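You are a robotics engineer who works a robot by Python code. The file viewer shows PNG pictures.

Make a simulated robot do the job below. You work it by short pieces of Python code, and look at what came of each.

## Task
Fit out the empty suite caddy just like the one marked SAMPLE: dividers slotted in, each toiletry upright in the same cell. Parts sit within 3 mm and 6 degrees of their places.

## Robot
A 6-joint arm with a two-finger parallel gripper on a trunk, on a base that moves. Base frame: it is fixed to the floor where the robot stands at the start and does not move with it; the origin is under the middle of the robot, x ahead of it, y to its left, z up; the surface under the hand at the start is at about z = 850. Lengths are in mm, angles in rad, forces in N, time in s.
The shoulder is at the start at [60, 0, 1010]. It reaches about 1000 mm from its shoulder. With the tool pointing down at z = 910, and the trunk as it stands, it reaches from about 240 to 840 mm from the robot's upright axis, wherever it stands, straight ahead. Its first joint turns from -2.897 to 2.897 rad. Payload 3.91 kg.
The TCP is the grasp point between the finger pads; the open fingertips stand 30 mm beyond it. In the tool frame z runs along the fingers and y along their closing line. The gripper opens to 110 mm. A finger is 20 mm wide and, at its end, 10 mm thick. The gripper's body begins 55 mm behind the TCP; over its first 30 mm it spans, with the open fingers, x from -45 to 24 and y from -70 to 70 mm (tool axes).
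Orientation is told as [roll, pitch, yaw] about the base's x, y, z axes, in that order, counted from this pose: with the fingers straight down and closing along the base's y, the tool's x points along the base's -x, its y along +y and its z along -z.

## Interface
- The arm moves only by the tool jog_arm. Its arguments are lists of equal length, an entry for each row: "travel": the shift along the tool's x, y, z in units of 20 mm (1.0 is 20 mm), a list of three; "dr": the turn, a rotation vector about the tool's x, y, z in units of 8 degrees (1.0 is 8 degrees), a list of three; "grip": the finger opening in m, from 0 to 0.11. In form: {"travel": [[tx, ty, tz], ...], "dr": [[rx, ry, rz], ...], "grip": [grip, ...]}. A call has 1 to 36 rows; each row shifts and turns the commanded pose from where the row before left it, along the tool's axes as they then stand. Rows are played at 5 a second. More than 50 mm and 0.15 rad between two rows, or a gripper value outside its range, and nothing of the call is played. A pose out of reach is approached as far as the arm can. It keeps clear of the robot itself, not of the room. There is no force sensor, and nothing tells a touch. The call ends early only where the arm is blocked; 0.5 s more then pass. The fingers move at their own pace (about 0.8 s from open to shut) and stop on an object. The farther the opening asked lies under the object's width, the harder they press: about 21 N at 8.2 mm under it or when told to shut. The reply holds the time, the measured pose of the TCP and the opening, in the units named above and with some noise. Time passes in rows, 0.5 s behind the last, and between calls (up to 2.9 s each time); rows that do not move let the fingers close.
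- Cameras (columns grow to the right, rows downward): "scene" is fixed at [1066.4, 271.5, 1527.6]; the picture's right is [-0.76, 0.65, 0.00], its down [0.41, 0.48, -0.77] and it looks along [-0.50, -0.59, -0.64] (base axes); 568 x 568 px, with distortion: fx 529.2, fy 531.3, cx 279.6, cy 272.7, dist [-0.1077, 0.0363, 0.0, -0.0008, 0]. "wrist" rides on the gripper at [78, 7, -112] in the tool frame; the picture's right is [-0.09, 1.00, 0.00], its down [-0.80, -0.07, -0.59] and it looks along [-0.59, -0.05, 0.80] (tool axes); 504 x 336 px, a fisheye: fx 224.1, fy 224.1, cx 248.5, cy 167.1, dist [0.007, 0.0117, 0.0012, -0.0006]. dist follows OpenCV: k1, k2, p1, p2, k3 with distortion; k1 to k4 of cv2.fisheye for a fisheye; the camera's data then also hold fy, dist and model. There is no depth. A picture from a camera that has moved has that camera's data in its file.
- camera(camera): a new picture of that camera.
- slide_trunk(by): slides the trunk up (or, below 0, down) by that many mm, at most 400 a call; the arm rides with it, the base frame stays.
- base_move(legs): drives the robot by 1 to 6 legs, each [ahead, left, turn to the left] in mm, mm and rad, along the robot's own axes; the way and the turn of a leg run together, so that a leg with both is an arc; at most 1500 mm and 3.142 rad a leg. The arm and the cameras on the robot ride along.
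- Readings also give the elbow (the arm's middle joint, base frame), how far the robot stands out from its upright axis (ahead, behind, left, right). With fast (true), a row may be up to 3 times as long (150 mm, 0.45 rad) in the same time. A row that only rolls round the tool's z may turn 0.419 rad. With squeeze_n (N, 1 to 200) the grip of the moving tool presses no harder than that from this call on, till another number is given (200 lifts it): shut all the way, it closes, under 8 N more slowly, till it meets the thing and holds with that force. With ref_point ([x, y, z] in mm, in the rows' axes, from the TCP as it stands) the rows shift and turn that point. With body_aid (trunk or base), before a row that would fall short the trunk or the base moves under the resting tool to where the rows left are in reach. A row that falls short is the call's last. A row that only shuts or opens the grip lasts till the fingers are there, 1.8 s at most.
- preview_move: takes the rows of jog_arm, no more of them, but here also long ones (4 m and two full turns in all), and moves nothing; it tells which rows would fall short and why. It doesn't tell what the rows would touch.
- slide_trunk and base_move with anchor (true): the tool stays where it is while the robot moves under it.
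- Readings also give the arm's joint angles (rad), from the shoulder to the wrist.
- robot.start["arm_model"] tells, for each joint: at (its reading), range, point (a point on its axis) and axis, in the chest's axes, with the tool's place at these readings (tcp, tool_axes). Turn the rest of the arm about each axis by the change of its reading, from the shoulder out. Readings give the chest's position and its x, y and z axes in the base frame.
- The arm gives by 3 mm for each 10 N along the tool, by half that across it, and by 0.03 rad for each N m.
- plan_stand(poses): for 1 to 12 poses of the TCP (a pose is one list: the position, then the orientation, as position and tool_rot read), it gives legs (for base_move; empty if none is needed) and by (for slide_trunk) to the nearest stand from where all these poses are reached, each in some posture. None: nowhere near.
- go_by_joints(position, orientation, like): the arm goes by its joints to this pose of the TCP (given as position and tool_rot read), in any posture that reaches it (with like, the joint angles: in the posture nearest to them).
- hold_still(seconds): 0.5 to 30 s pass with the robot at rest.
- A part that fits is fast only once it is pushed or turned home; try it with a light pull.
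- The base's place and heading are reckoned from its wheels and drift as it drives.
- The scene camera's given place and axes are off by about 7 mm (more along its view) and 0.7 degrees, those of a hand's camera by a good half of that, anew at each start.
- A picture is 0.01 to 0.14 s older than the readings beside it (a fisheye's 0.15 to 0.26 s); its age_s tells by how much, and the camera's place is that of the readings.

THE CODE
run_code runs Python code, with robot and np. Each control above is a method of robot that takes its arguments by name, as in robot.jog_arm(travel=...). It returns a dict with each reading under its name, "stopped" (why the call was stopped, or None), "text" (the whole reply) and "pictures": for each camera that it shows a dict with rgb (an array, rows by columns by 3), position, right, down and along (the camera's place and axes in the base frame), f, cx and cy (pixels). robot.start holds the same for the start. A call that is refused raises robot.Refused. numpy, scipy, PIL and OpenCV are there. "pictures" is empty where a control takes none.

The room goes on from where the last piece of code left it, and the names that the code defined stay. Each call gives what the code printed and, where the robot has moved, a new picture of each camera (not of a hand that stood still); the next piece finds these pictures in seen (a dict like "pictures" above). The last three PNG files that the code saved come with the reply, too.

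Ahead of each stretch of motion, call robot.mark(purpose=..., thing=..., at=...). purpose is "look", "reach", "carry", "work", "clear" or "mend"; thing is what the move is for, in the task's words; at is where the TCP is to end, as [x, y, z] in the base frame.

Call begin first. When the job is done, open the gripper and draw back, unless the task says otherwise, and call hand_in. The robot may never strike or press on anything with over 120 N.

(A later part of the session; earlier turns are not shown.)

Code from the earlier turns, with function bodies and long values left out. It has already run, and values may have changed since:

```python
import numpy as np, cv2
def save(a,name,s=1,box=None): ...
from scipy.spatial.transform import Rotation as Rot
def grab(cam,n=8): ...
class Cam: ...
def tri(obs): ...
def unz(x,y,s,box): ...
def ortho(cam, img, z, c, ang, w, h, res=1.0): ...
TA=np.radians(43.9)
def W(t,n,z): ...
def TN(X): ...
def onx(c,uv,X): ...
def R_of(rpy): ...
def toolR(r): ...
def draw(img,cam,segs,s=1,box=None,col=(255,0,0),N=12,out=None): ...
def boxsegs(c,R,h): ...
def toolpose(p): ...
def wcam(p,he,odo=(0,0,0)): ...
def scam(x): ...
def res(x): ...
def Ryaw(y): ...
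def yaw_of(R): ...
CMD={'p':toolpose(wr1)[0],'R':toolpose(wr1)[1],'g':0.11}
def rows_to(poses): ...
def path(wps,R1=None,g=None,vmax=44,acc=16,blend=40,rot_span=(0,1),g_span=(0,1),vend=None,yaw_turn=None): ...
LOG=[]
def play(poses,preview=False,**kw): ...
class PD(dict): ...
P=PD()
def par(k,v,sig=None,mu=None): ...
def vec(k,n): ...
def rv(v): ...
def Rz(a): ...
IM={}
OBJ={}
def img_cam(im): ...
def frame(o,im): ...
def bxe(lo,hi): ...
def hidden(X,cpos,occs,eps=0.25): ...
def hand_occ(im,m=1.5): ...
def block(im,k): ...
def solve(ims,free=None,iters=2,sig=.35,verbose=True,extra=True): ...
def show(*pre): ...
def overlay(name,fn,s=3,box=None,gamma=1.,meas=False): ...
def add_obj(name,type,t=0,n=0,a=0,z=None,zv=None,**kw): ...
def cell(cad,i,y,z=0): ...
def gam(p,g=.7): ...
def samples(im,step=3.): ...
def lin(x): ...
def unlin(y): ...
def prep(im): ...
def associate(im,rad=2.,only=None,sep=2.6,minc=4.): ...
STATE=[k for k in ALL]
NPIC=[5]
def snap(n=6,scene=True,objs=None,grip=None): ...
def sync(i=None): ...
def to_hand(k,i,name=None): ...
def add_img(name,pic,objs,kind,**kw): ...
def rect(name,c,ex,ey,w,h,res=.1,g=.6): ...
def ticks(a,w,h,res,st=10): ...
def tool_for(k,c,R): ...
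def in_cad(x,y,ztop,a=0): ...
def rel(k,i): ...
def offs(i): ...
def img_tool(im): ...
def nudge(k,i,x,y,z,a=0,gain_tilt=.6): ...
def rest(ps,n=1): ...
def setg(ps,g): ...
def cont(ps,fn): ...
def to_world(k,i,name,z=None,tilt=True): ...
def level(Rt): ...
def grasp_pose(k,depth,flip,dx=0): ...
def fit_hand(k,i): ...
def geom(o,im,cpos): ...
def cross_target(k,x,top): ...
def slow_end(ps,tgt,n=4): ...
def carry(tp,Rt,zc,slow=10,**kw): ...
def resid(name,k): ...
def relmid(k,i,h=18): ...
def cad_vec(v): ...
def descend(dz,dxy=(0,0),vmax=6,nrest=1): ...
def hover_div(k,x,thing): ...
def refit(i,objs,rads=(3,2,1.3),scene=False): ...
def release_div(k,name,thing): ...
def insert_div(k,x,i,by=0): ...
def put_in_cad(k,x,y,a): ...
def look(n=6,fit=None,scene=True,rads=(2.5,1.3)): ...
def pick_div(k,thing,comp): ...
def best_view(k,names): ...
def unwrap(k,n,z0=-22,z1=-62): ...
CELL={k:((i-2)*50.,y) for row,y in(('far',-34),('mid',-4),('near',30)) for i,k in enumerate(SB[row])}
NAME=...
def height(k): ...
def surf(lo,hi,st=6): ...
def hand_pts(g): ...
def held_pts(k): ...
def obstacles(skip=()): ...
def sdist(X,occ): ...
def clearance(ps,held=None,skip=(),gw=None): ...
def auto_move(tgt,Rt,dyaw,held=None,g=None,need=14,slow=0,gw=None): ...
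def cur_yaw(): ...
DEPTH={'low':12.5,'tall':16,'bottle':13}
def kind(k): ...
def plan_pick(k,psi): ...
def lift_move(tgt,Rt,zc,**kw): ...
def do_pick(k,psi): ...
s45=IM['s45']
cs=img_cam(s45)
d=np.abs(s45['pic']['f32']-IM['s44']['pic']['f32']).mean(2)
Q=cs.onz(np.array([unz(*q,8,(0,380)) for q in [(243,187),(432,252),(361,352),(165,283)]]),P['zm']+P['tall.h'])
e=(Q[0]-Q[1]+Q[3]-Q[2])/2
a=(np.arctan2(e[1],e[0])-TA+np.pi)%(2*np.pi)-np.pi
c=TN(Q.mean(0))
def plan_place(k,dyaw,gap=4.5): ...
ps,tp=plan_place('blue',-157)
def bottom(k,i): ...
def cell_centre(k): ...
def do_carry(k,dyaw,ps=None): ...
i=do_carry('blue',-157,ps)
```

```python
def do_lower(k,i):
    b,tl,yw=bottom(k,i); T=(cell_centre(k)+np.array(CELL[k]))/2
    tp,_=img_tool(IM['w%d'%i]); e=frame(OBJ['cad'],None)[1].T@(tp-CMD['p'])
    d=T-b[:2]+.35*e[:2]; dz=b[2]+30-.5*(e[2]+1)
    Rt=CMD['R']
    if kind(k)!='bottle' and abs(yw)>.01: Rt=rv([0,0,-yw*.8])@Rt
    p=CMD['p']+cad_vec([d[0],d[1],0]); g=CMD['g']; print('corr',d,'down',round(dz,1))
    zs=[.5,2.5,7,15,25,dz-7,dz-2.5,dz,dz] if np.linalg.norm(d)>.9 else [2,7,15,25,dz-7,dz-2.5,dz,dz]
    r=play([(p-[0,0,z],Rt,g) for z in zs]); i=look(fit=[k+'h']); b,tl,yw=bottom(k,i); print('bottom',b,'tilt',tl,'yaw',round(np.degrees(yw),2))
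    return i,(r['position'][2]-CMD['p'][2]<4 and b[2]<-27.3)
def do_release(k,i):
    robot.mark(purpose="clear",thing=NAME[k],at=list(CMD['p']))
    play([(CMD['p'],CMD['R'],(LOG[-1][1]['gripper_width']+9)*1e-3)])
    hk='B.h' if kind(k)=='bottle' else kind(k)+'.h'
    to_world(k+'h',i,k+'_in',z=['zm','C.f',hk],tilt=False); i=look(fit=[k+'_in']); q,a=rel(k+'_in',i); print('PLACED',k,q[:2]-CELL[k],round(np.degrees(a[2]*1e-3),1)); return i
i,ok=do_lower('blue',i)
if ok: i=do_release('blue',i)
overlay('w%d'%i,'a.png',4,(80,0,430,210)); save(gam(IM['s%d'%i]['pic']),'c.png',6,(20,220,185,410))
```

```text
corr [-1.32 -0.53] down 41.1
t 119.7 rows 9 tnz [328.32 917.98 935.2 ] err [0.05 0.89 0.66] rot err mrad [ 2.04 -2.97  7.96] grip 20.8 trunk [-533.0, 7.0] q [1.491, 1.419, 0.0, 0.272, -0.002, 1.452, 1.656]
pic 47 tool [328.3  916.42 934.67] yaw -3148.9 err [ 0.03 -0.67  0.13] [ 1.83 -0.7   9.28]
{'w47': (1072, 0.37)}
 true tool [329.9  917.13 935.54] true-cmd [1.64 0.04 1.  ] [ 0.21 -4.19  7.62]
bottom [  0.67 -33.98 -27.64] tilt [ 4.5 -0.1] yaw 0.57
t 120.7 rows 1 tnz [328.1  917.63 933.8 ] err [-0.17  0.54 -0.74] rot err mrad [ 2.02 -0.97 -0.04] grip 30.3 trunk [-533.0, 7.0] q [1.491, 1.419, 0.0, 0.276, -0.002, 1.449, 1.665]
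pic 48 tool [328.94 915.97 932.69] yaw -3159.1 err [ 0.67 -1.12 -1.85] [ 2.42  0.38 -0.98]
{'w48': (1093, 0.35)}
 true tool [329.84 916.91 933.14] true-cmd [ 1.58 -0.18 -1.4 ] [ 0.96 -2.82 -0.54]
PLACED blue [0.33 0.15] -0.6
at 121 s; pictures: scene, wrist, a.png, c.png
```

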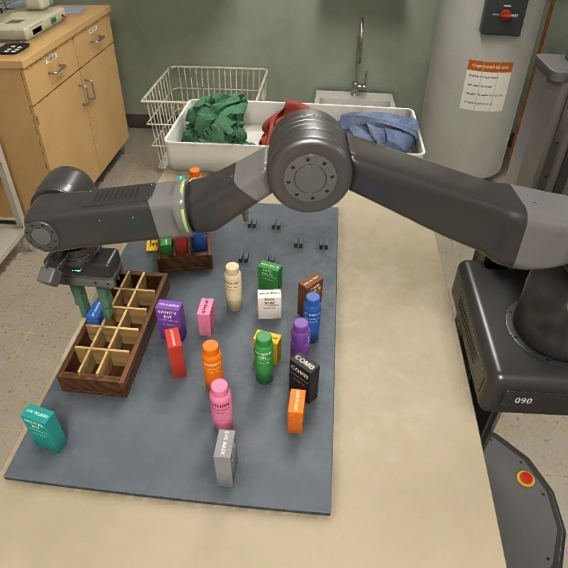

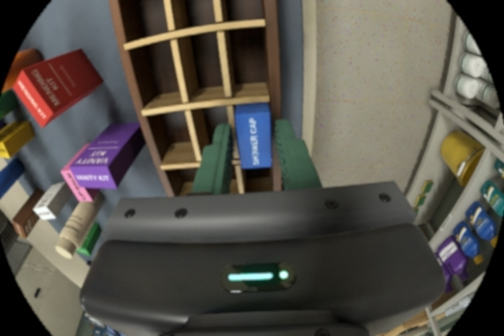

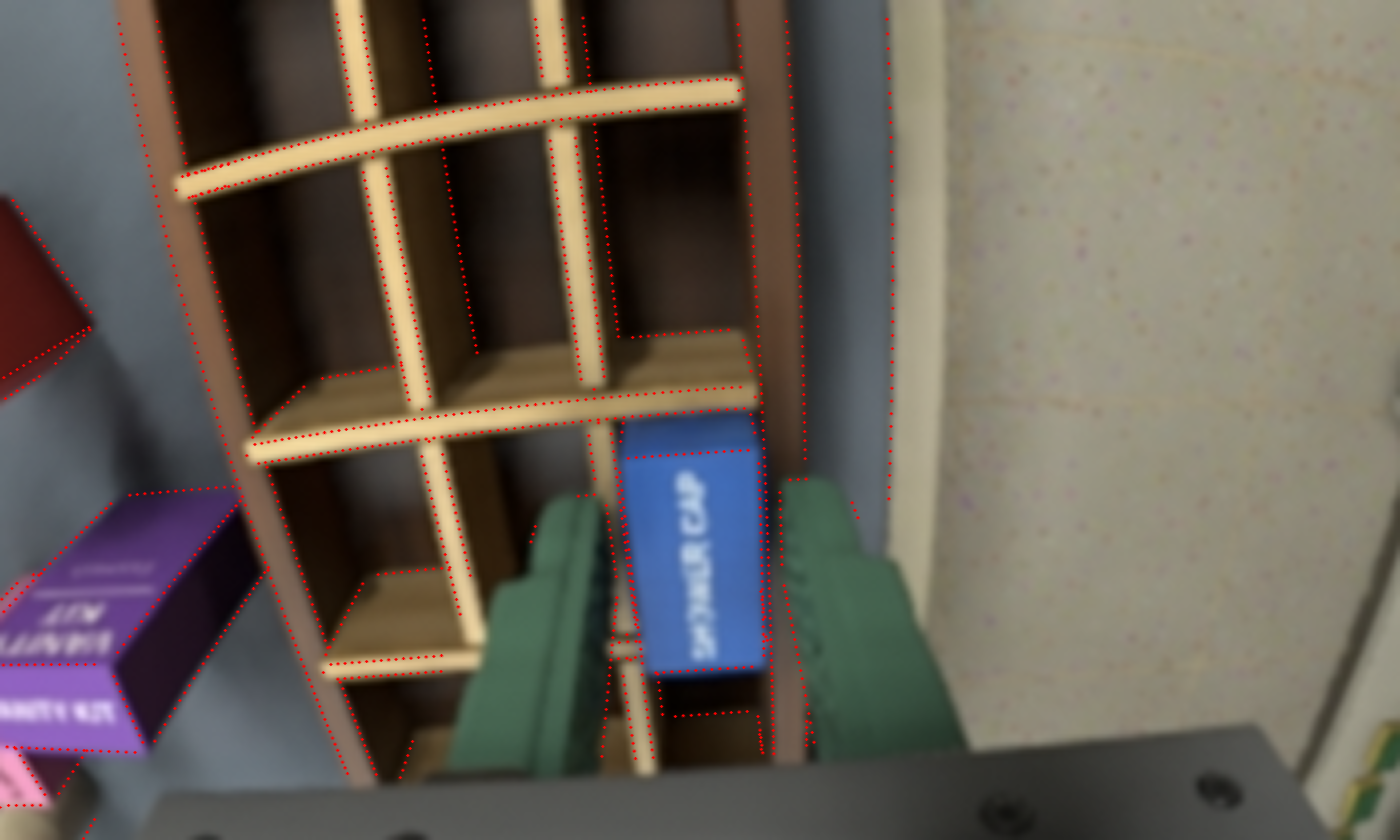

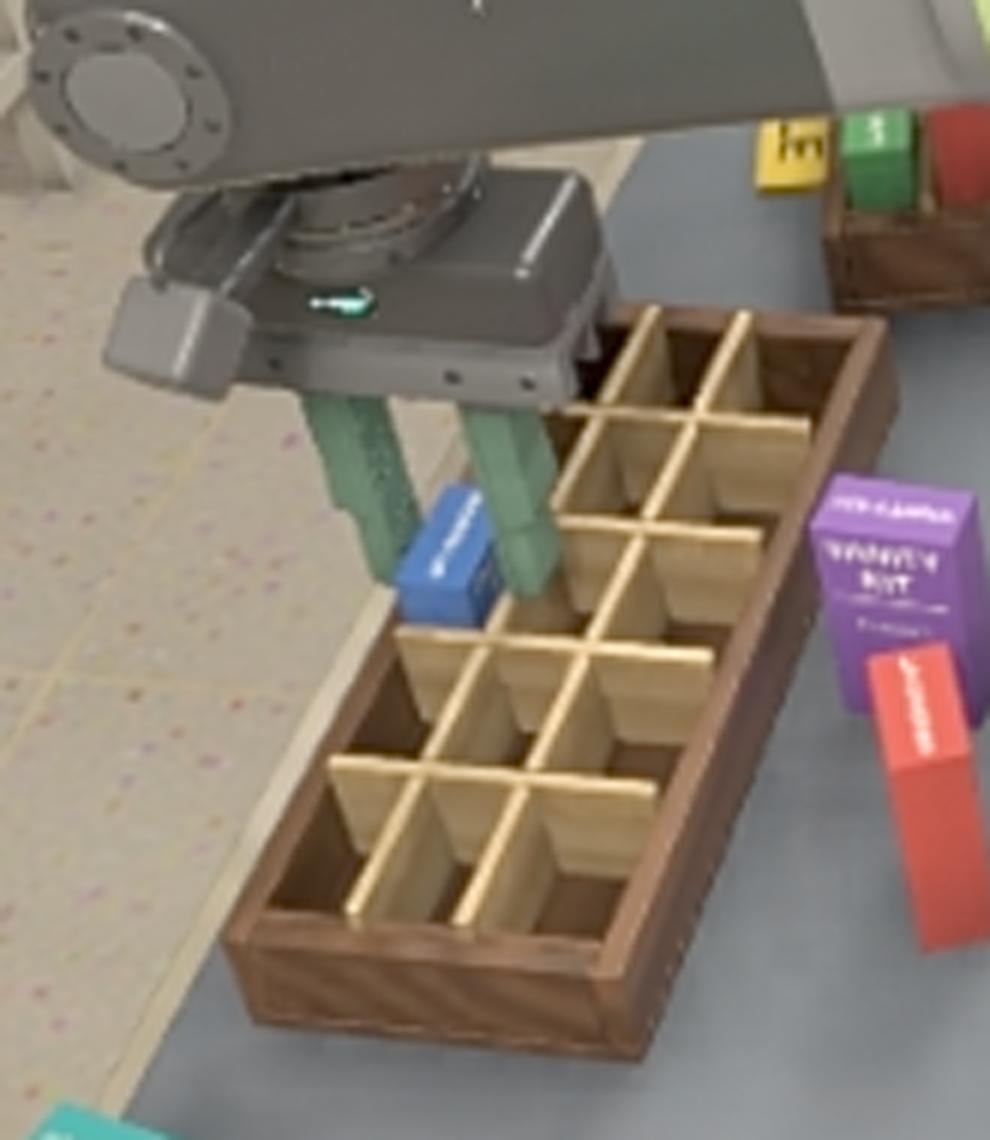

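```python
def check(k):
    """is the loose thing k still where the model has it, in the newest scene picture?"""
    nm='s%d'%(NPIC[0]-1); im=IM[nm]; im['objs']=[q for q in STATE]+['F']; keep={q:P[k+'.'+q] for q in 'tna'}
    for rad in(2,1.2):
        associate(im,rad,only=[k])
        if k not in im['S']: print('check',k,'not seen'); return False
        solve([nm],free=lambda q:q.startswith(k+'.'),verbose=False)
    r_=block(im,k); n=len(samples(im)[k]['ei']); d=np.array([P[k+'.'+q]-keep[q] for q in 'tna'])
    for q in 'tna': P[k+'.'+q]=keep[q]
    good=(np.abs(r_)<.5).sum()/n; ok=good>.4 and np.abs(d[:2]).max()<2.5 and abs(d[2])<80
    print('check',k,'shift',d,'good',round(good,2),n,ok); return ok
def fetch(k,psi,dyaw):
    assert check(k)
    i=do_pick(k,psi); overlay('w%d'%i,'b.png',3,(0,0,504,210))
    w=LOG[-1][1]['gripper_width']; assert (21.5<w<25 if kind(k)=='bottle' else 19.5<w<23),w
    i=do_carry(k,dyaw); overlay('w%d'%i,'a.png',4,(80,0,430,210)); return i
i=fetch('purple',-96,96)
```

```text
check purple shift [ 0.04 -0.02  4.73] good 0.87 46 True
arch 995 0.55 rows 15 clear ((np.float64(16.7), 'purple', [324.0, 791.0, 976.0]), (np.float64(3.6), 'blue_in'))
t 124.7 rows 17 tnz [323.57 788.79 945.5 ] err [-0.42  0.73 -0.58] rot err mrad [ 4.17 -1.61  2.44] grip 20.7 trunk [-533.0, 7.0] q [1.48, 1.059, 0.0, 1.026, -0.003, 1.058, 0.183]
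pic 49 tool [324.06 787.16 944.94] yaw -1665.0 err [ 0.06 -0.9  -1.14] [ 1.24 -2.69  2.6 ]
 true-cmd [ 1.4  -0.38 -0.38] [ 1.86 -3.48  2.86]
{'w49': (803, 0.36)}
purpleh.p0=-0.45(0.23) purpleh.p1=0.18(0.17) purpleh.p2=14.52(0.46) purpleh.r0=-3.62(4.01) purpleh.r1=-1.23(2.44) purpleh.r2=1.84(7.90)
arch 1031 0.75 rows 19 clear ((np.float64(14.4), 'blue_in', [330.0, 884.0, 1016.0]), (np.float64(7.5), 'blue_in'))
t 129.0 rows 21 tnz [331.39 886.81 993.9 ] err [ 1.11 -0.29 -0.59] rot err mrad [-3.92 -5.06 -0.66] grip 20.7 trunk [-533.0, 7.0] q [1.482, 1.237, 0.0, 0.496, -0.005, 1.403, -1.471]
pic 50 tool [329.93 886.18 992.32] yaw -16.3 err [-0.35 -0.91 -2.18] [-5.57 -5.57 -0.76]
{'w50': (850, 0.29)}
 true tool [330.34 887.22 993.44] true-cmd [ 0.06  0.12 -1.06] [-5.88 -3.6  -0.91]
purpleh.p0=-1.30(0.28) purpleh.p1=0.21(0.18) purpleh.p2=15.41(0.41) purpleh.r0=-5.32(4.36) purpleh.r1=3.13(3.54) purpleh.r2=1.64(8.61)
bottom [ 0.37 -5.02  9.96] tilt [ 6.6 11.3] yaw 0.05 cell [-0.8  -3.99]
at 129 s; pictures: scene, wrist, b.png, a.png
```

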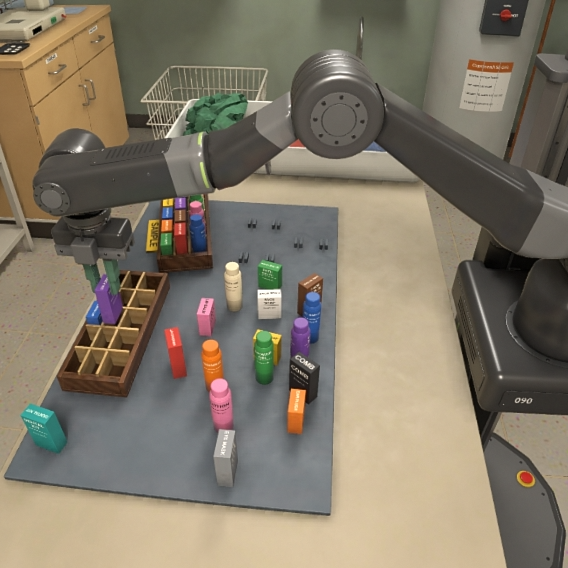

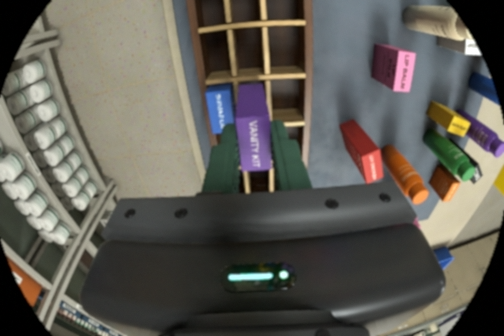

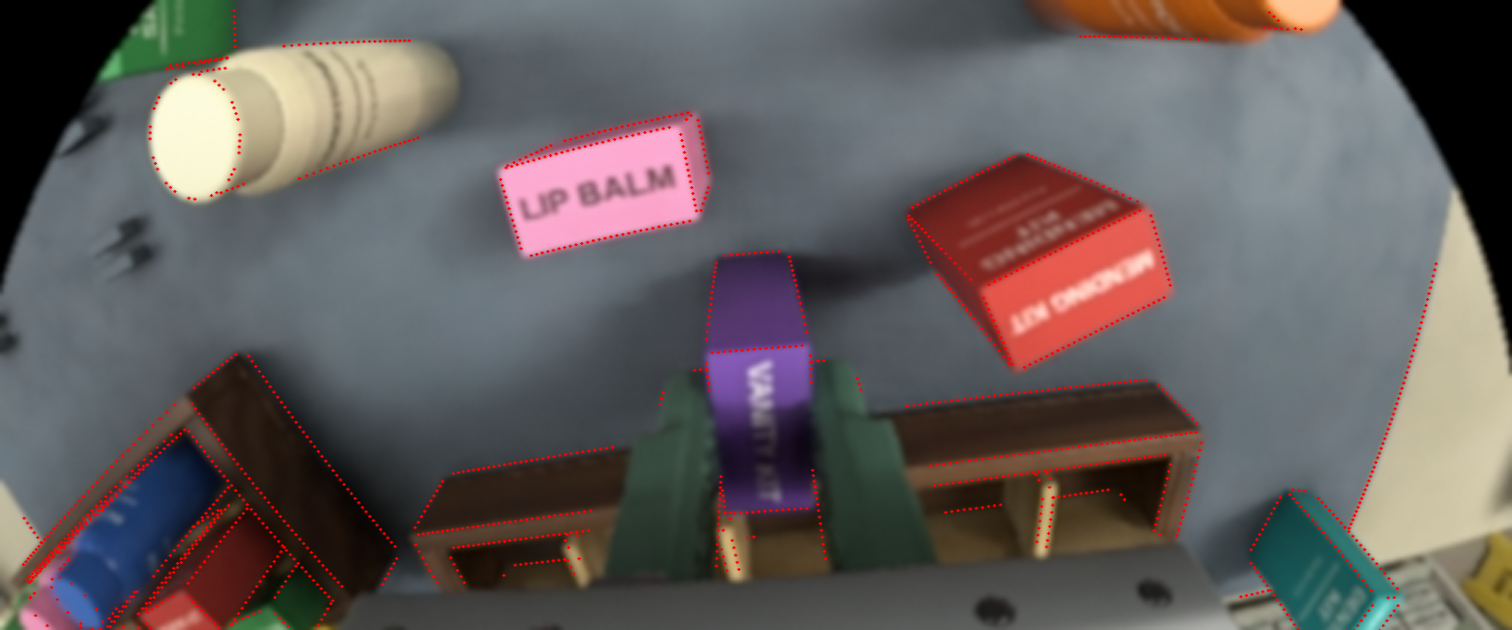

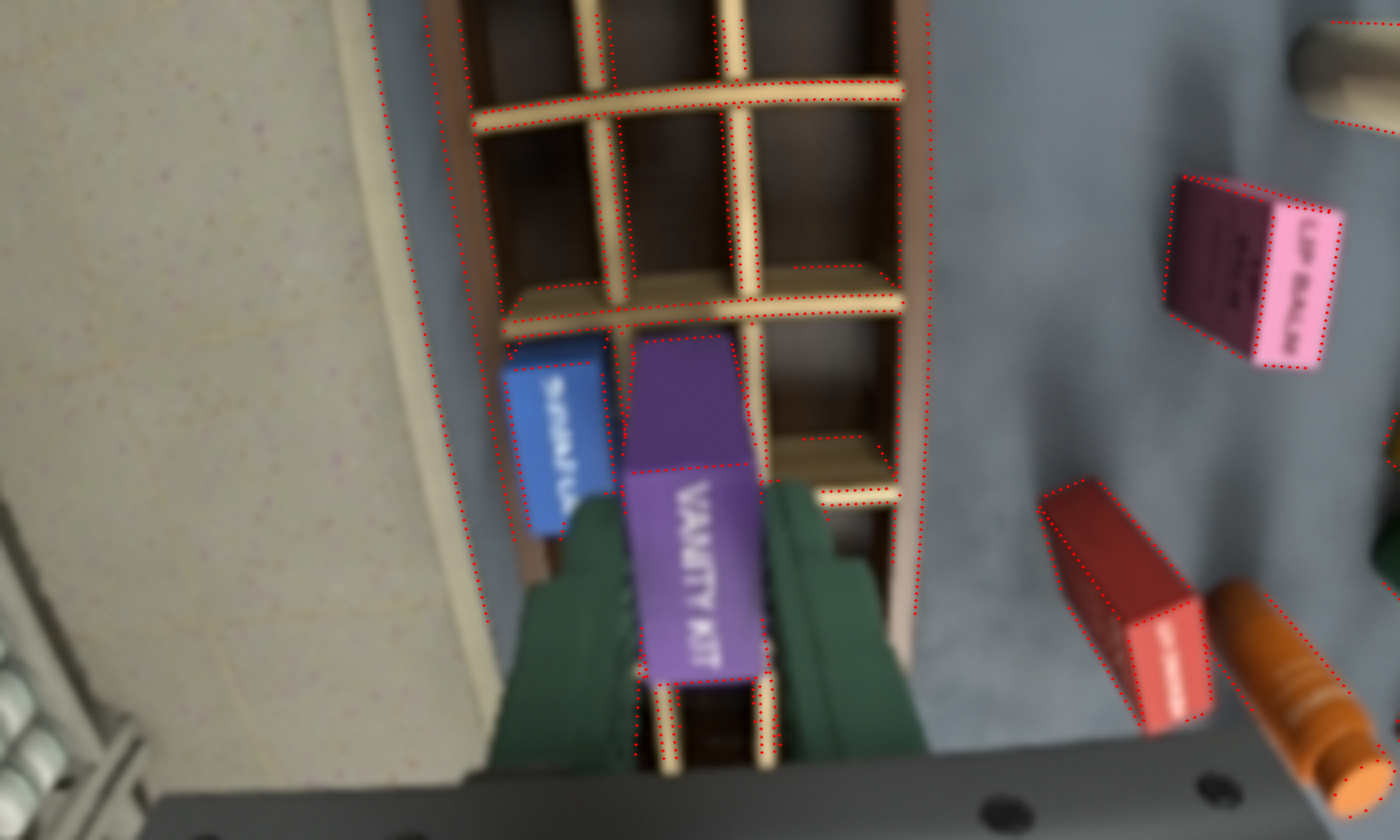

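```python
def finish(k,i):
    i,ok=do_lower(k,i); assert ok
    i=do_release(k,i); save(gam(IM['s%d'%i]['pic'],.8),'c.png',4,(20,200,340,500)); return i
i=finish('purple',i)
i=fetch('b_green',0,-86.5)
```

```text
corr [-0.75  0.98] down 40.0
t 131.3 rows 9 tnz [330.44 885.2  952.8 ] err [ 0.89 -0.9  -1.7 ] rot err mrad [-4.97 -2.07  1.33] grip 20.7 trunk [-533.0, 7.0] q [1.484, 1.276, 0.0, 0.529, -0.005, 1.332, -1.471]
pic 51 tool [329.93 883.87 954.51] yaw -13.9 err [ 0.38 -2.23  0.01] [-4.21 -4.2   1.68]
{'w51': (902, 0.33)}
 true tool [329.2  885.97 954.71] true-cmd [-0.35 -0.13  0.21] [-5.73 -1.78 -0.61]
bottom [ -0.21  -3.27 -29.05] tilt [1.6 6.9] yaw -0.01
t 132.0 rows 1 tnz [329.19 886.07 954.4 ] err [-0.36 -0.03 -0.1 ] rot err mrad [-3.9  -6.06 -0.66] grip 29.6 trunk [-533.0, 7.0] q [1.484, 1.276, 0.0, 0.524, -0.005, 1.337, -1.471]
pic 52 tool [330.54 886.48 954.42] yaw -15.1 err [ 0.99  0.38 -0.08] [-4.08 -4.11  0.44]
{'w52': (927, 0.32)}
 true tool [328.69 885.95 954.61] true-cmd [-0.86 -0.14  0.11] [-5.3  -1.37 -1.26]
PLACED purple [-1.55  0.45] -0.7
check b_green shift [-0.49  0.14  0.  ] good 0.6 30 True
arch 1010 0.55 rows 12 clear ((np.float64(15.7), 'b_green', [403.0, 625.0, 1000.0]), (np.float64(3.6), 'purple_in'))
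t 135.5 rows 14 tnz [404.88 618.2  973.6 ] err [0.06 0.28 0.74] rot err mrad [1.02 3.99 5.8 ] grip 22.9 trunk [-533.0, 7.0] q [1.285, 0.744, 0.0, 1.614, 0.003, 0.782, -1.3]
pic 53 tool [405.45 618.36 973.21] yaw 10.0 err [0.63 0.44 0.35] [-0.72  2.58  6.98]
 true-cmd [-0.01  0.88 -0.08] [0.05 4.55 9.9 ]
{'w53': (662, 0.3)}
b_greenh.p0=-0.37(0.39) b_greenh.p1=0.16(0.18) b_greenh.p2=16.35(0.82) b_greenh.r0=-15.85(5.95) b_greenh.r1=11.93(6.19) b_greenh.r2=-1644.78(0.00)
arch 1081 0.75 rows 19 clear ((np.float64(15.9), 'yellow', [405.0, 619.0, 1026.0]), (np.float64(9.1), 'purple_in'))
t 139.8 rows 21 tnz [ 329.84  853.53 1020.1 ] err [-1.25  0.97  0.01] rot err mrad [-4.05 -0.77  0.28] grip 22.8 trunk [-533.0, 7.0] q [1.482, 1.112, 0.0, 0.682, 0.0, 1.344, 0.03]
pic 54 tool [ 329.26  852.59 1020.68] yaw -1514.4 err [-1.83  0.04  0.59] [-3.57 -0.67  0.07]
{'w54': (1194, 0.29)}
 true tool [ 330.26  852.63 1019.99] true-cmd [-0.83  0.07 -0.1 ] [-2.35  2.73  0.81]
b_greenh.p0=1.14(0.36) b_greenh.p1=-0.07(0.16) b_greenh.p2=16.79(0.61) b_greenh.r0=-0.08(5.40) b_greenh.r1=1.80(5.55) b_greenh.r2=-1644.78(0.00)
bottom [-0.74 31.27 11.36] tilt [-3.8  1.1] yaw 179.93 cell [-0.8  30.02]
at 140 s; pictures: scene, wrist, c.png, b.png, a.png
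```

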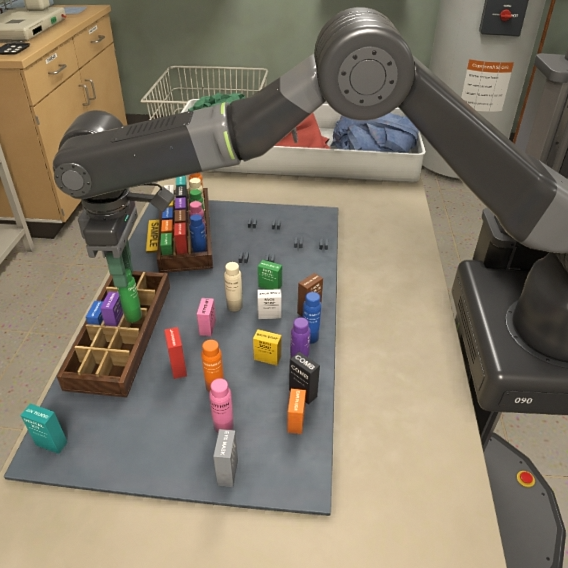

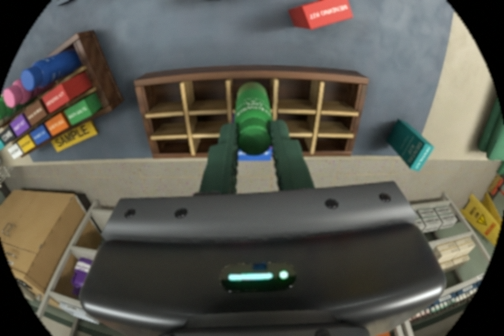

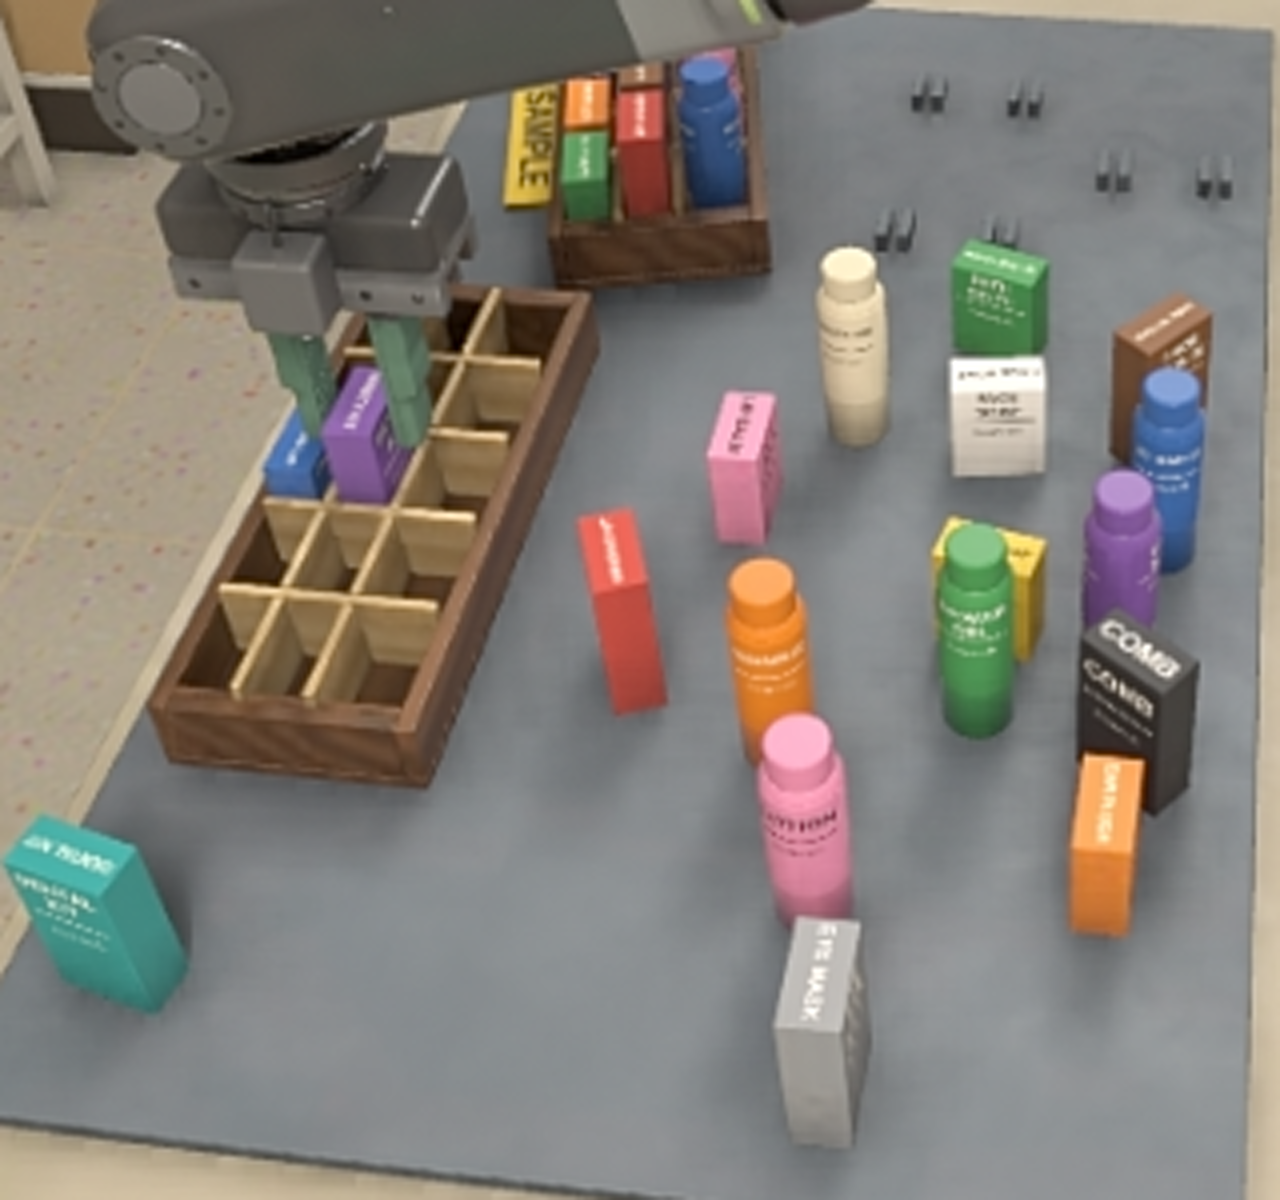

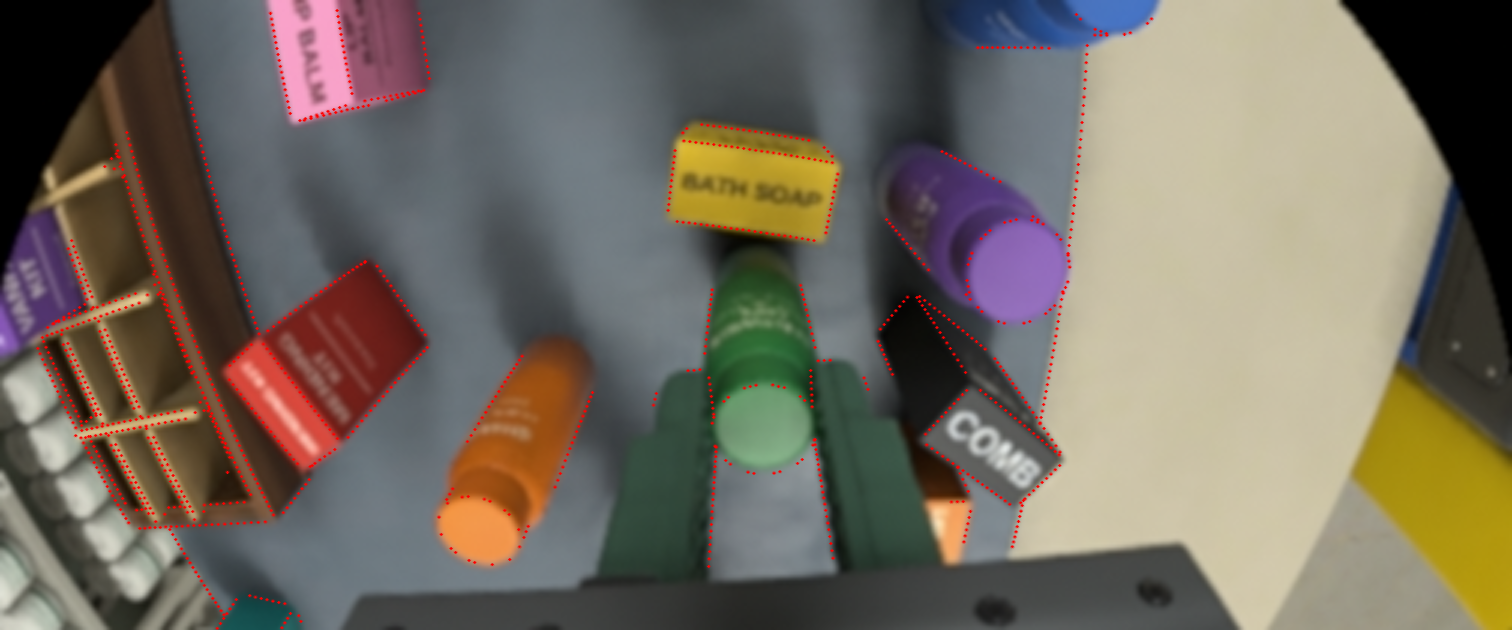

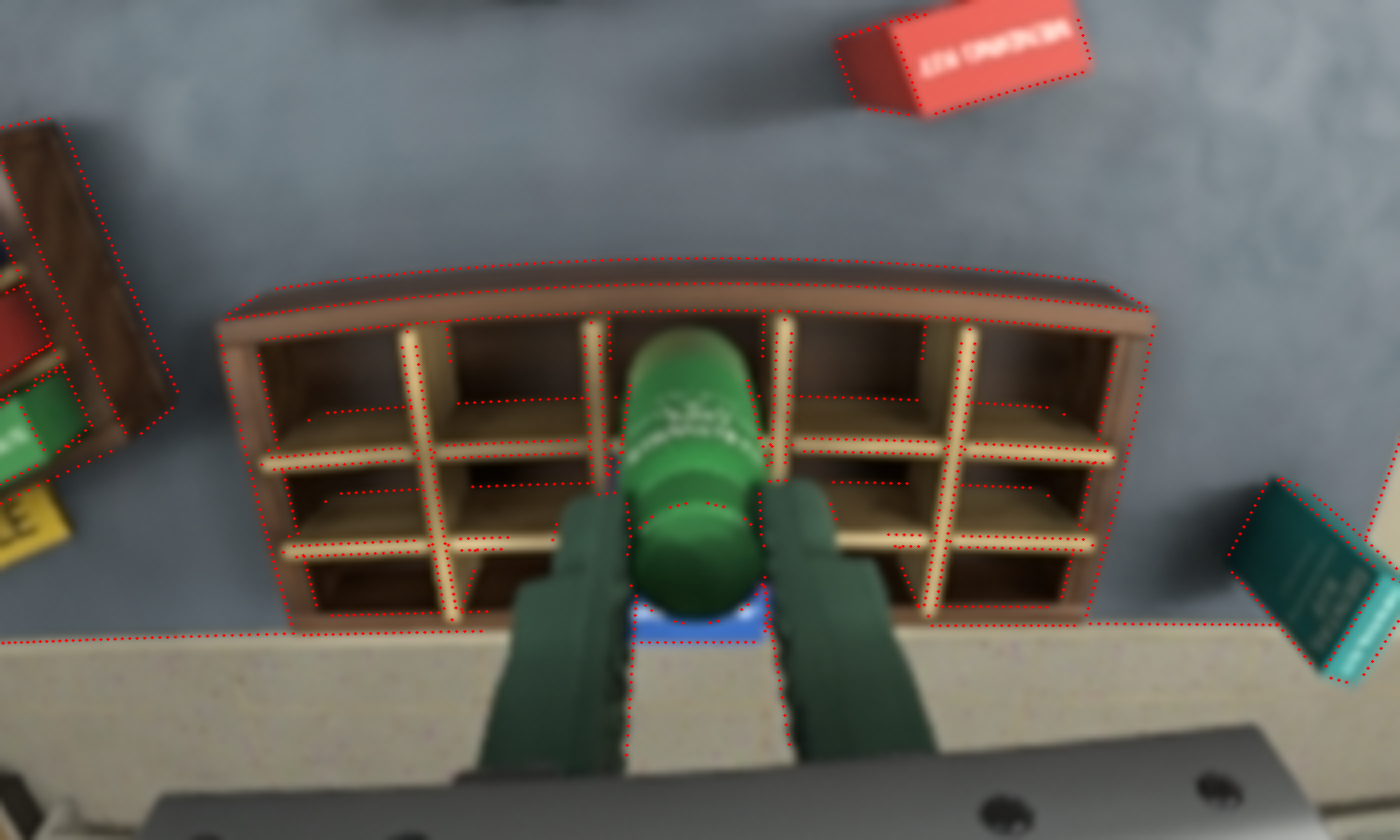

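```python
_geom4=geom
def geom(o,im,cpos):
    E,occ=_geom4(o,im,cpos)
    if o['type']=='bottle' and o.get('hand'):
        c,R=occ[:2]; an=np.linspace(0,2*np.pi,13); V=np.stack([np.cos(an)*15.2,np.sin(an)*15.2,0*an-P['B.h']+1],1)@R.T+c
        E=np.concatenate([E,np.stack([V[:-1],V[1:]],1)])
    return E,occ
def fit_both(k,i):
    nm='w%d'%i; sn='s%d'%i; IM[sn]['pn']=nm; h=k+'h'
    for rad in(2.5,1.5,1.2):
        associate(IM[nm],rad); associate(IM[sn],min(rad,1.5),only=[h]); solve([nm,sn],free=lambda q:q.startswith(nm+'.') or q.startswith(h+'.'),verbose=rad<1.3)
    show(h+'.'); b,tl,yw=bottom(k,i); print('bottom',b,'tilt',tl,'cell',cell_centre(k))
refit(i,['b_greenh'],rads=(2.5,1.5,1.2)); print(bottom('b_green',i))
fit_both('b_green',i)
overlay('w%d'%i,'a.png',10,(200,60,310,170)); overlay('s%d'%i,'c.png',12,(85,250,165,340))
```

```text
{'w54': (1196, 0.29)}
 true tool [ 330.26  852.62 1019.99] true-cmd [-0.83  0.07 -0.1 ] [-2.36  2.74  0.82]
(array([-0.76, 30.97, 11.42]), array([-3.5,  4.4]), np.float64(3.1404450312006422))
{'w54': (1195, 0.3), 's54': (28, 0.5)}
b_greenh.p0=0.51(0.22) b_greenh.p1=0.00(0.17) b_greenh.p2=17.92(0.38) b_greenh.r0=-0.41(3.04) b_greenh.r1=0.48(3.02) b_greenh.r2=-1644.78(0.00)
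bottom [-0.71 30.56 10.2 ] tilt [-2.7  1.9] cell [-0.8  30.02]
at 140 s; pictures: a.png, c.png
```

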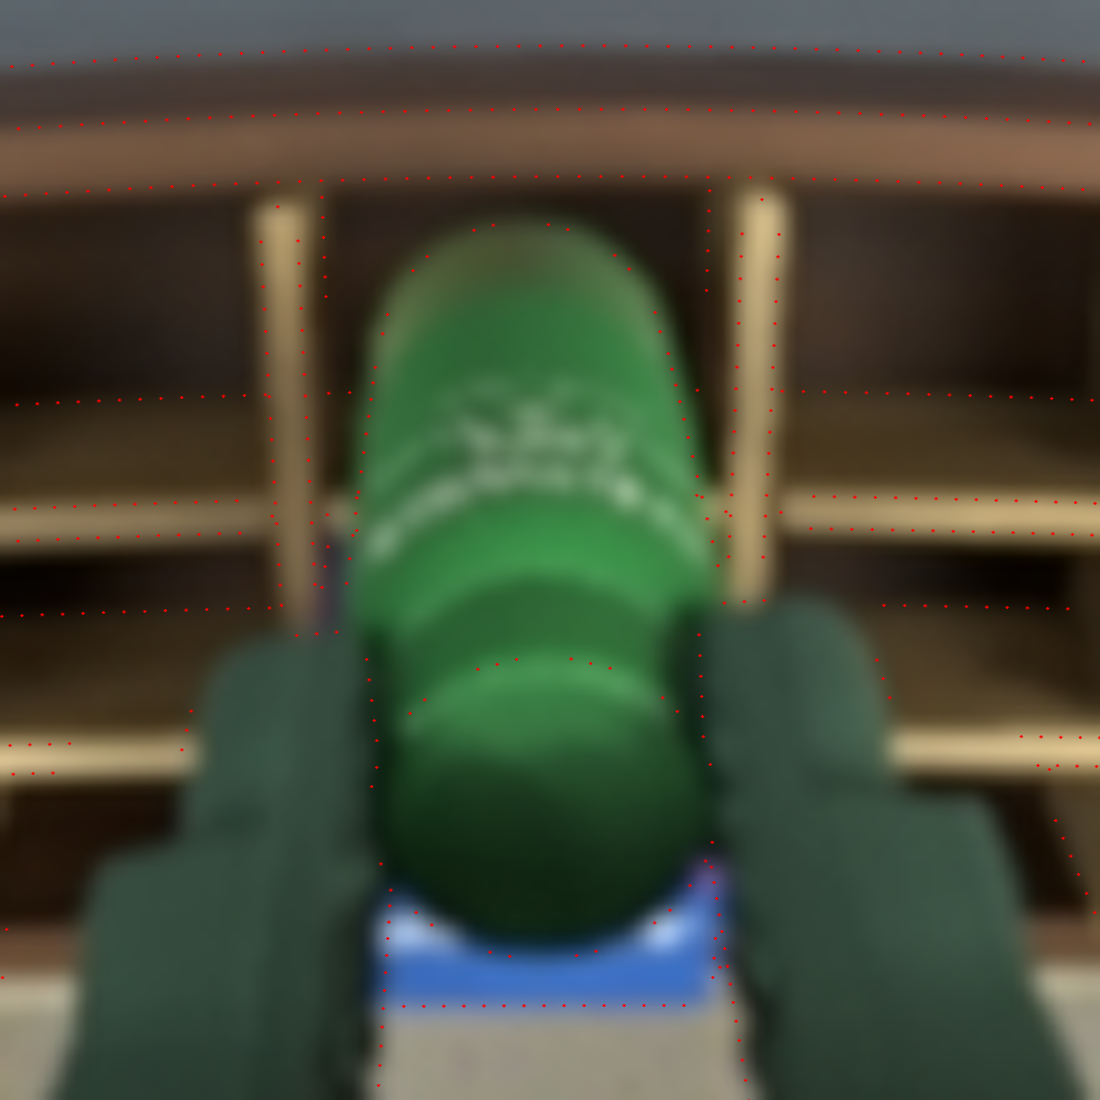

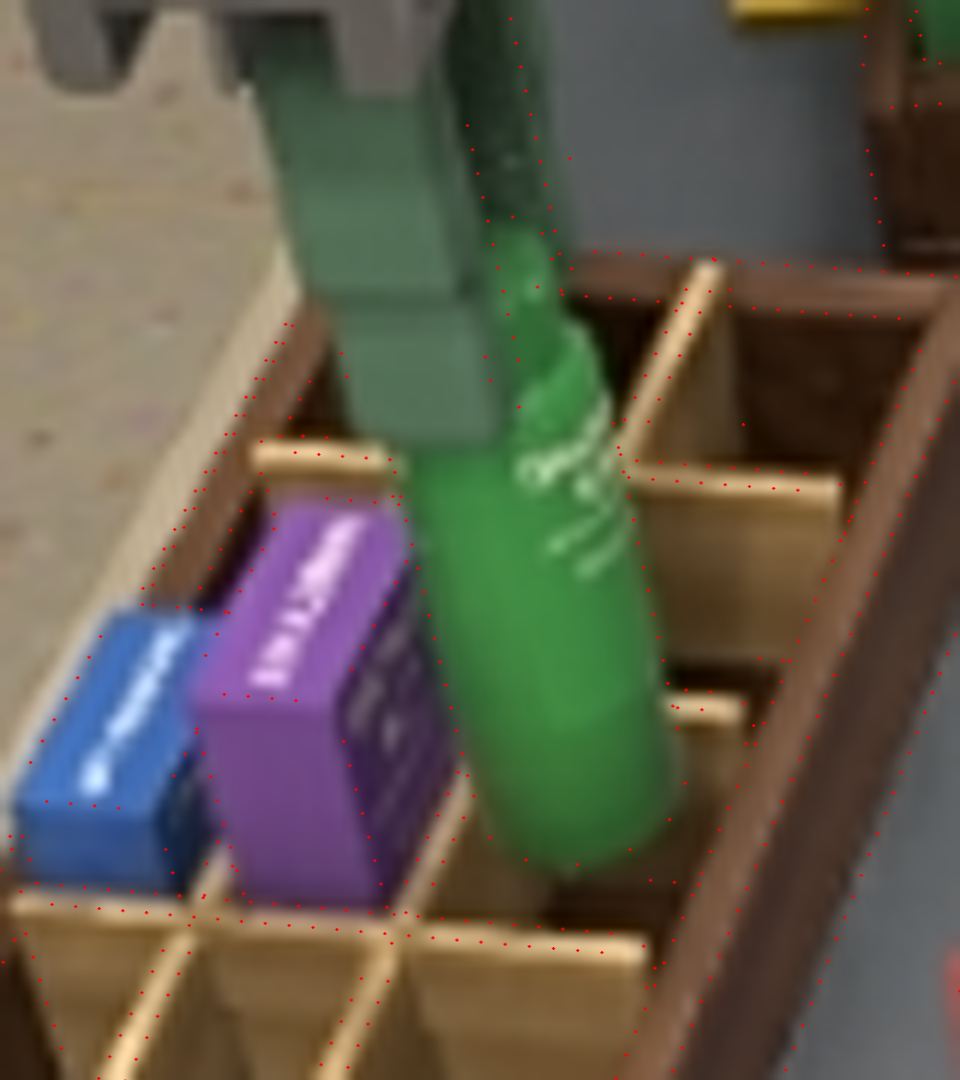

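```python
i=finish('b_green',i)
import inspect
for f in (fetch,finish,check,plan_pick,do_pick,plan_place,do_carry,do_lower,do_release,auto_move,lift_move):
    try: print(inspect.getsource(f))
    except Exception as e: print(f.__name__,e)
```

```text
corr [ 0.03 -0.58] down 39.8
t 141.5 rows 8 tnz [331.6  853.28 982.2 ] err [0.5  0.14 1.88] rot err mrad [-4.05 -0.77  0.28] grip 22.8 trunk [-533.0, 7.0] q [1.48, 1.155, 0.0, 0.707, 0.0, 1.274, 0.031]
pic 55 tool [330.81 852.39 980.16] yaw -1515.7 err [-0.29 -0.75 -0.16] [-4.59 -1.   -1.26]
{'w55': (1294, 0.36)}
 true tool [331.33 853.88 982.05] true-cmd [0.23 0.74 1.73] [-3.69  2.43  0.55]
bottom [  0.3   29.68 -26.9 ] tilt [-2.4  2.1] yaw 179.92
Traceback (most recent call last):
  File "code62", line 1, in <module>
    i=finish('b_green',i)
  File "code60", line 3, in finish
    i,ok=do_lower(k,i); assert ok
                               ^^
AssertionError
at 142 s; pictures: scene, wrist
```

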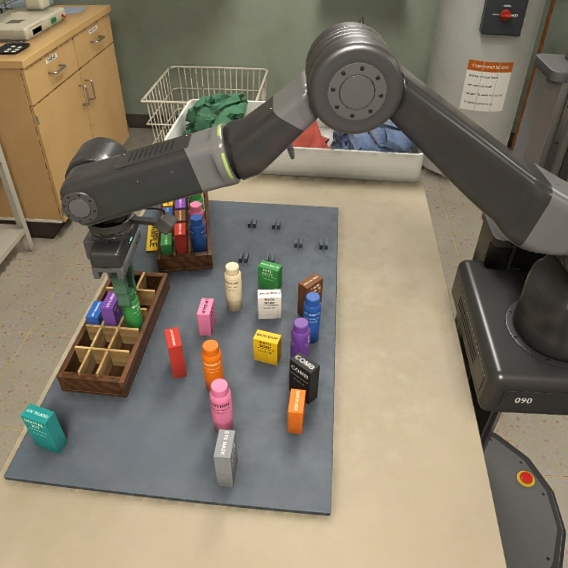

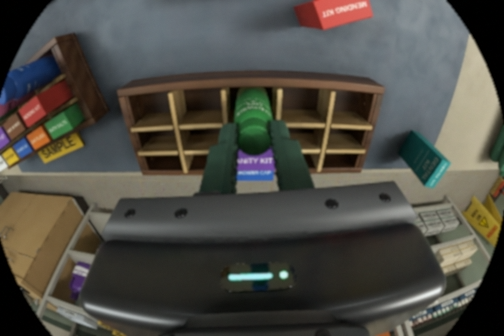

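```python
import dis
dis.dis(do_lower)
```

```text
10 (-)
               STORE_FAST              10 (dz)

   6           LOAD_GLOBAL             20 (CMD)
               LOAD_CONST               9 ('R')
               BINARY_SUBSCR
               STORE_FAST              11 (Rt)

   7           LOAD_GLOBAL             23 (kind + NULL)
               LOAD_FAST                0 (k)
               CALL                     1
               LOAD_CONST              10 ('bottle')
               COMPARE_OP             119 (bool(!=))
               POP_JUMP_IF_FALSE       36 (to L1)
               LOAD_GLOBAL             25 (abs + NULL)
               LOAD_FAST                4 (yw)
               CALL                     1
               LOAD_CONST              11 (0.01)
               COMPARE_OP             148 (bool(>))
               POP_JUMP_IF_FALSE       21 (to L1)
               LOAD_GLOBAL             27 (rv + NULL)
               LOAD_CONST              12 (0)
               LOAD_CONST              12 (0)
               LOAD_FAST                4 (yw)
               UNARY_NEGATIVE
               LOAD_CONST              13 (0.8)
               BINARY_OP                5 (*)
               BUILD_LIST               3
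               CALL                     1
               LOAD_FAST               11 (Rt)
               BINARY_OP                4 (@)
               STORE_FAST              11 (Rt)

   8   L1:     LOAD_GLOBAL             20 (CMD)
               LOAD_CONST               5 ('p')
               BINARY_SUBSCR
               LOAD_GLOBAL             29 (cad_vec + NULL)
               LOAD_FAST                9 (d)
               LOAD_CONST              12 (0)
               BINARY_SUBSCR
               LOAD_FAST                9 (d)
               LOAD_CONST               4 (1)
               BINARY_SUBSCR
               LOAD_CONST              12 (0)
               BUILD_LIST               3
               CALL                     1
               BINARY_OP                0 (+)
               STORE_FAST              12 (p)
               LOAD_GLOBAL             20 (CMD)
               LOAD_CONST              14 ('g')
               BINARY_SUBSCR
               STORE_FAST              13 (g)
               LOAD_GLOBAL             31 (print + NULL)
               LOAD_CONST              15 ('corr')
               LOAD_FAST                9 (d)
               LOAD_CONST              16 ('down')
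               LOAD_GLOBAL             33 (round + NULL)
               LOAD_FAST               10 (dz)
               LOAD_CONST               4 (1)
               CALL                     2
               CALL                     4
               POP_TOP

   9           LOAD_GLOBAL              4 (np)
               LOAD_ATTR               34 (linalg)
               LOAD_ATTR               37 (norm + NULL|self)
               LOAD_FAST                9 (d)
               CALL                     1
               LOAD_CONST              17 (0.9)
               COMPARE_OP             148 (bool(>))
               POP_JUMP_IF_FALSE       16 (to L2)
               LOAD_CONST               8 (0.5)
               LOAD_CONST              18 (2.5)
               LOAD_CONST              19 (7)
               LOAD_CONST              20 (15)
               LOAD_CONST              21 (25)
               LOAD_FAST               10 (dz)
               LOAD_CONST              19 (7)
               BINARY_OP               10 (-)
               LOAD_FAST               10 (dz)
               LOAD_CONST              18 (2.5)
               BINARY_OP               10 (-)
               LOAD_FAST_LOAD_FAST    170 (dz, dz)
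               BUILD_LIST               9
               JUMP_FORWARD            14 (to L3)
       L2:     LOAD_CONST               1 (2)
               LOAD_CONST              19 (7)
               LOAD_CONST              20 (15)
               LOAD_CONST              21 (25)
               LOAD_FAST               10 (dz)
               LOAD_CONST              19 (7)
               BINARY_OP               10 (-)
               LOAD_FAST               10 (dz)
               LOAD_CONST              18 (2.5)
               BINARY_OP               10 (-)
               LOAD_FAST_LOAD_FAST    170 (dz, dz)
               BUILD_LIST               8
       L3:     STORE_FAST              14 (zs)

  10           LOAD_GLOBAL             39 (play + NULL)
               LOAD_FAST               14 (zs)
               GET_ITER
               LOAD_FAST_AND_CLEAR     15 (z)
               SWAP                     2
       L4:     BUILD_LIST               0
               SWAP                     2
               GET_ITER
       L5:     FOR_ITER                12 (to L6)
               STORE_FAST_LOAD_FAST   252 (z, p)
               LOAD_CONST              12 (0)
               LOAD_CONST              12 (0)
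               LOAD_FAST               15 (z)
               BUILD_LIST               3
               BINARY_OP               10 (-)
               LOAD_FAST_LOAD_FAST    189 (Rt, g)
               BUILD_TUPLE              3
               LIST_APPEND              2
               JUMP_BACKWARD           14 (to L5)
       L6:     END_FOR
               POP_TOP
       L7:     SWAP                     2
               STORE_FAST              15 (z)
               CALL                     1
               STORE_FAST              16 (r)
               LOAD_GLOBAL             41 (look + NULL)
               LOAD_FAST                0 (k)
               LOAD_CONST              22 ('h')
               BINARY_OP                0 (+)
               BUILD_LIST               1
               LOAD_CONST              23 (('fit',))
               CALL_KW                  1
               STORE_FAST               1 (i)
               LOAD_GLOBAL              1 (bottom + NULL)
               LOAD_FAST_LOAD_FAST      1 (k, i)
               CALL                     2
               UNPACK_SEQUENCE          3
               STORE_FAST_STORE_FAST   35 (b, tl)
               STORE_FAST               4 (yw)
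               LOAD_GLOBAL             31 (print + NULL)
               LOAD_CONST              24 ('bottom')
               LOAD_FAST                2 (b)
               LOAD_CONST              25 ('tilt')
               LOAD_FAST                3 (tl)
               LOAD_CONST              26 ('yaw')
               LOAD_GLOBAL             33 (round + NULL)
               LOAD_GLOBAL              4 (np)
               LOAD_ATTR               43 (degrees + NULL|self)
               LOAD_FAST                4 (yw)
               CALL                     1
               LOAD_CONST               1 (2)
               CALL                     2
               CALL                     6
               POP_TOP

  11           LOAD_FAST                1 (i)
               LOAD_FAST               16 (r)
               LOAD_CONST              27 ('position')
               BINARY_SUBSCR
               LOAD_CONST               1 (2)
               BINARY_SUBSCR
               LOAD_GLOBAL             20 (CMD)
               LOAD_CONST               5 ('p')
               BINARY_SUBSCR
               LOAD_CONST               1 (2)
               BINARY_SUBSCR
               BINARY_OP               10 (-)
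               LOAD_CONST              28 (4)
               COMPARE_OP               2 (<)
               COPY                     1
               TO_BOOL
               POP_JUMP_IF_FALSE        8 (to L8)
               POP_TOP
               LOAD_FAST                2 (b)
               LOAD_CONST               1 (2)
               BINARY_SUBSCR
               LOAD_CONST              29 (-27.3)
               COMPARE_OP               2 (<)
       L8:     BUILD_TUPLE              2
               RETURN_VALUE

  --   L9:     SWAP                     2
               POP_TOP

  10           SWAP                     2
               STORE_FAST              15 (z)
               RERAISE                  0
ExceptionTable:
  L4 to L7 -> L9 [4]
at 142 s; pictures: none, as the robot has not moved
```

```python
print(CELL); print(DEPTH); print(STATE)
print({k:round(float(v),2) for k,v in P.items() if k[:2] in('C.','B.') or k.startswith('cad') or k.startswith('b_green')})
print(OBJ['b_greenh'].keys() if isinstance(OBJ['b_greenh'],dict) else OBJ['b_greenh'])
i=55
overlay('w55','a.png',4,(150,50,360,210))
overlay('s55','b.png',6,(60,240,200,380))
```

```text
{'white': (-100.0, -34), 'yellow': (-50.0, -34), 'blue': (0.0, -34), 'orange': (50.0, -34), 'green': (100.0, -34), 'teal': (-100.0, -4), 'black': (-50.0, -4), 'purple': (0.0, -4), 'brown': (50.0, -4), 'red': (100.0, -4), 'b_orange': (-100.0, 30), 'b_cream': (-50.0, 30), 'b_green': (0.0, 30), 'b_pink': (50.0, 30), 'b_blue': (100.0, 30), 'teal2': (-100.0, -4)}
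{'low': 12.5, 'tall': 16, 'bottle': 13}
['mat', 'cad', 'smp', 'L1c', 'L2c', 'S1c', 'S2c', 'S3c', 'S4c', 'purple_in', 'pinkb', 'red', 'teal2', 'blue_in', 'grey', 'orange', 'black', 'yellow', 'white', 'green', 'brown', 'b_cream', 'b_blue', 'b_purple', 'b_greenh', 'b_orange', 'b_pink', 's_white', 's_yellow', 's_blue', 's_orange', 's_green', 's_teal', 's_black', 's_purple', 's_brown', 's_red', 's_b_orange', 's_b_cream', 's_b_green', 's_b_pink', 's_b_blue']
{'B.rc': 11.79, 'B.rb': 15.0, 'B.h': 97.6, 'B.hc': 13.0, 'B.hb': 22.0, 'b_green.t': 404.82, 'b_green.n': 617.92, 'b_green.a': -1631.88, 'C.l': 269.68, 'C.w': 109.77, 'C.h': 37.19, 'C.e': 11.22, 'C.s': 7.48, 'C.f': 8.03, 'cad.t': 330.79, 'cad.n': 882.92, 'cad.a': -15.69, 'b_greenh.p0': 0.91, 'b_greenh.p1': 0.01, 'b_greenh.p2': 17.1, 'b_greenh.r0': -1.24, 'b_greenh.r1': 1.17, 'b_greenh.r2': -1644.78}
dict_keys(['name', 'type', 'z', 'hand', 'dim'])
at 142 s; pictures: a.png, b.png
```

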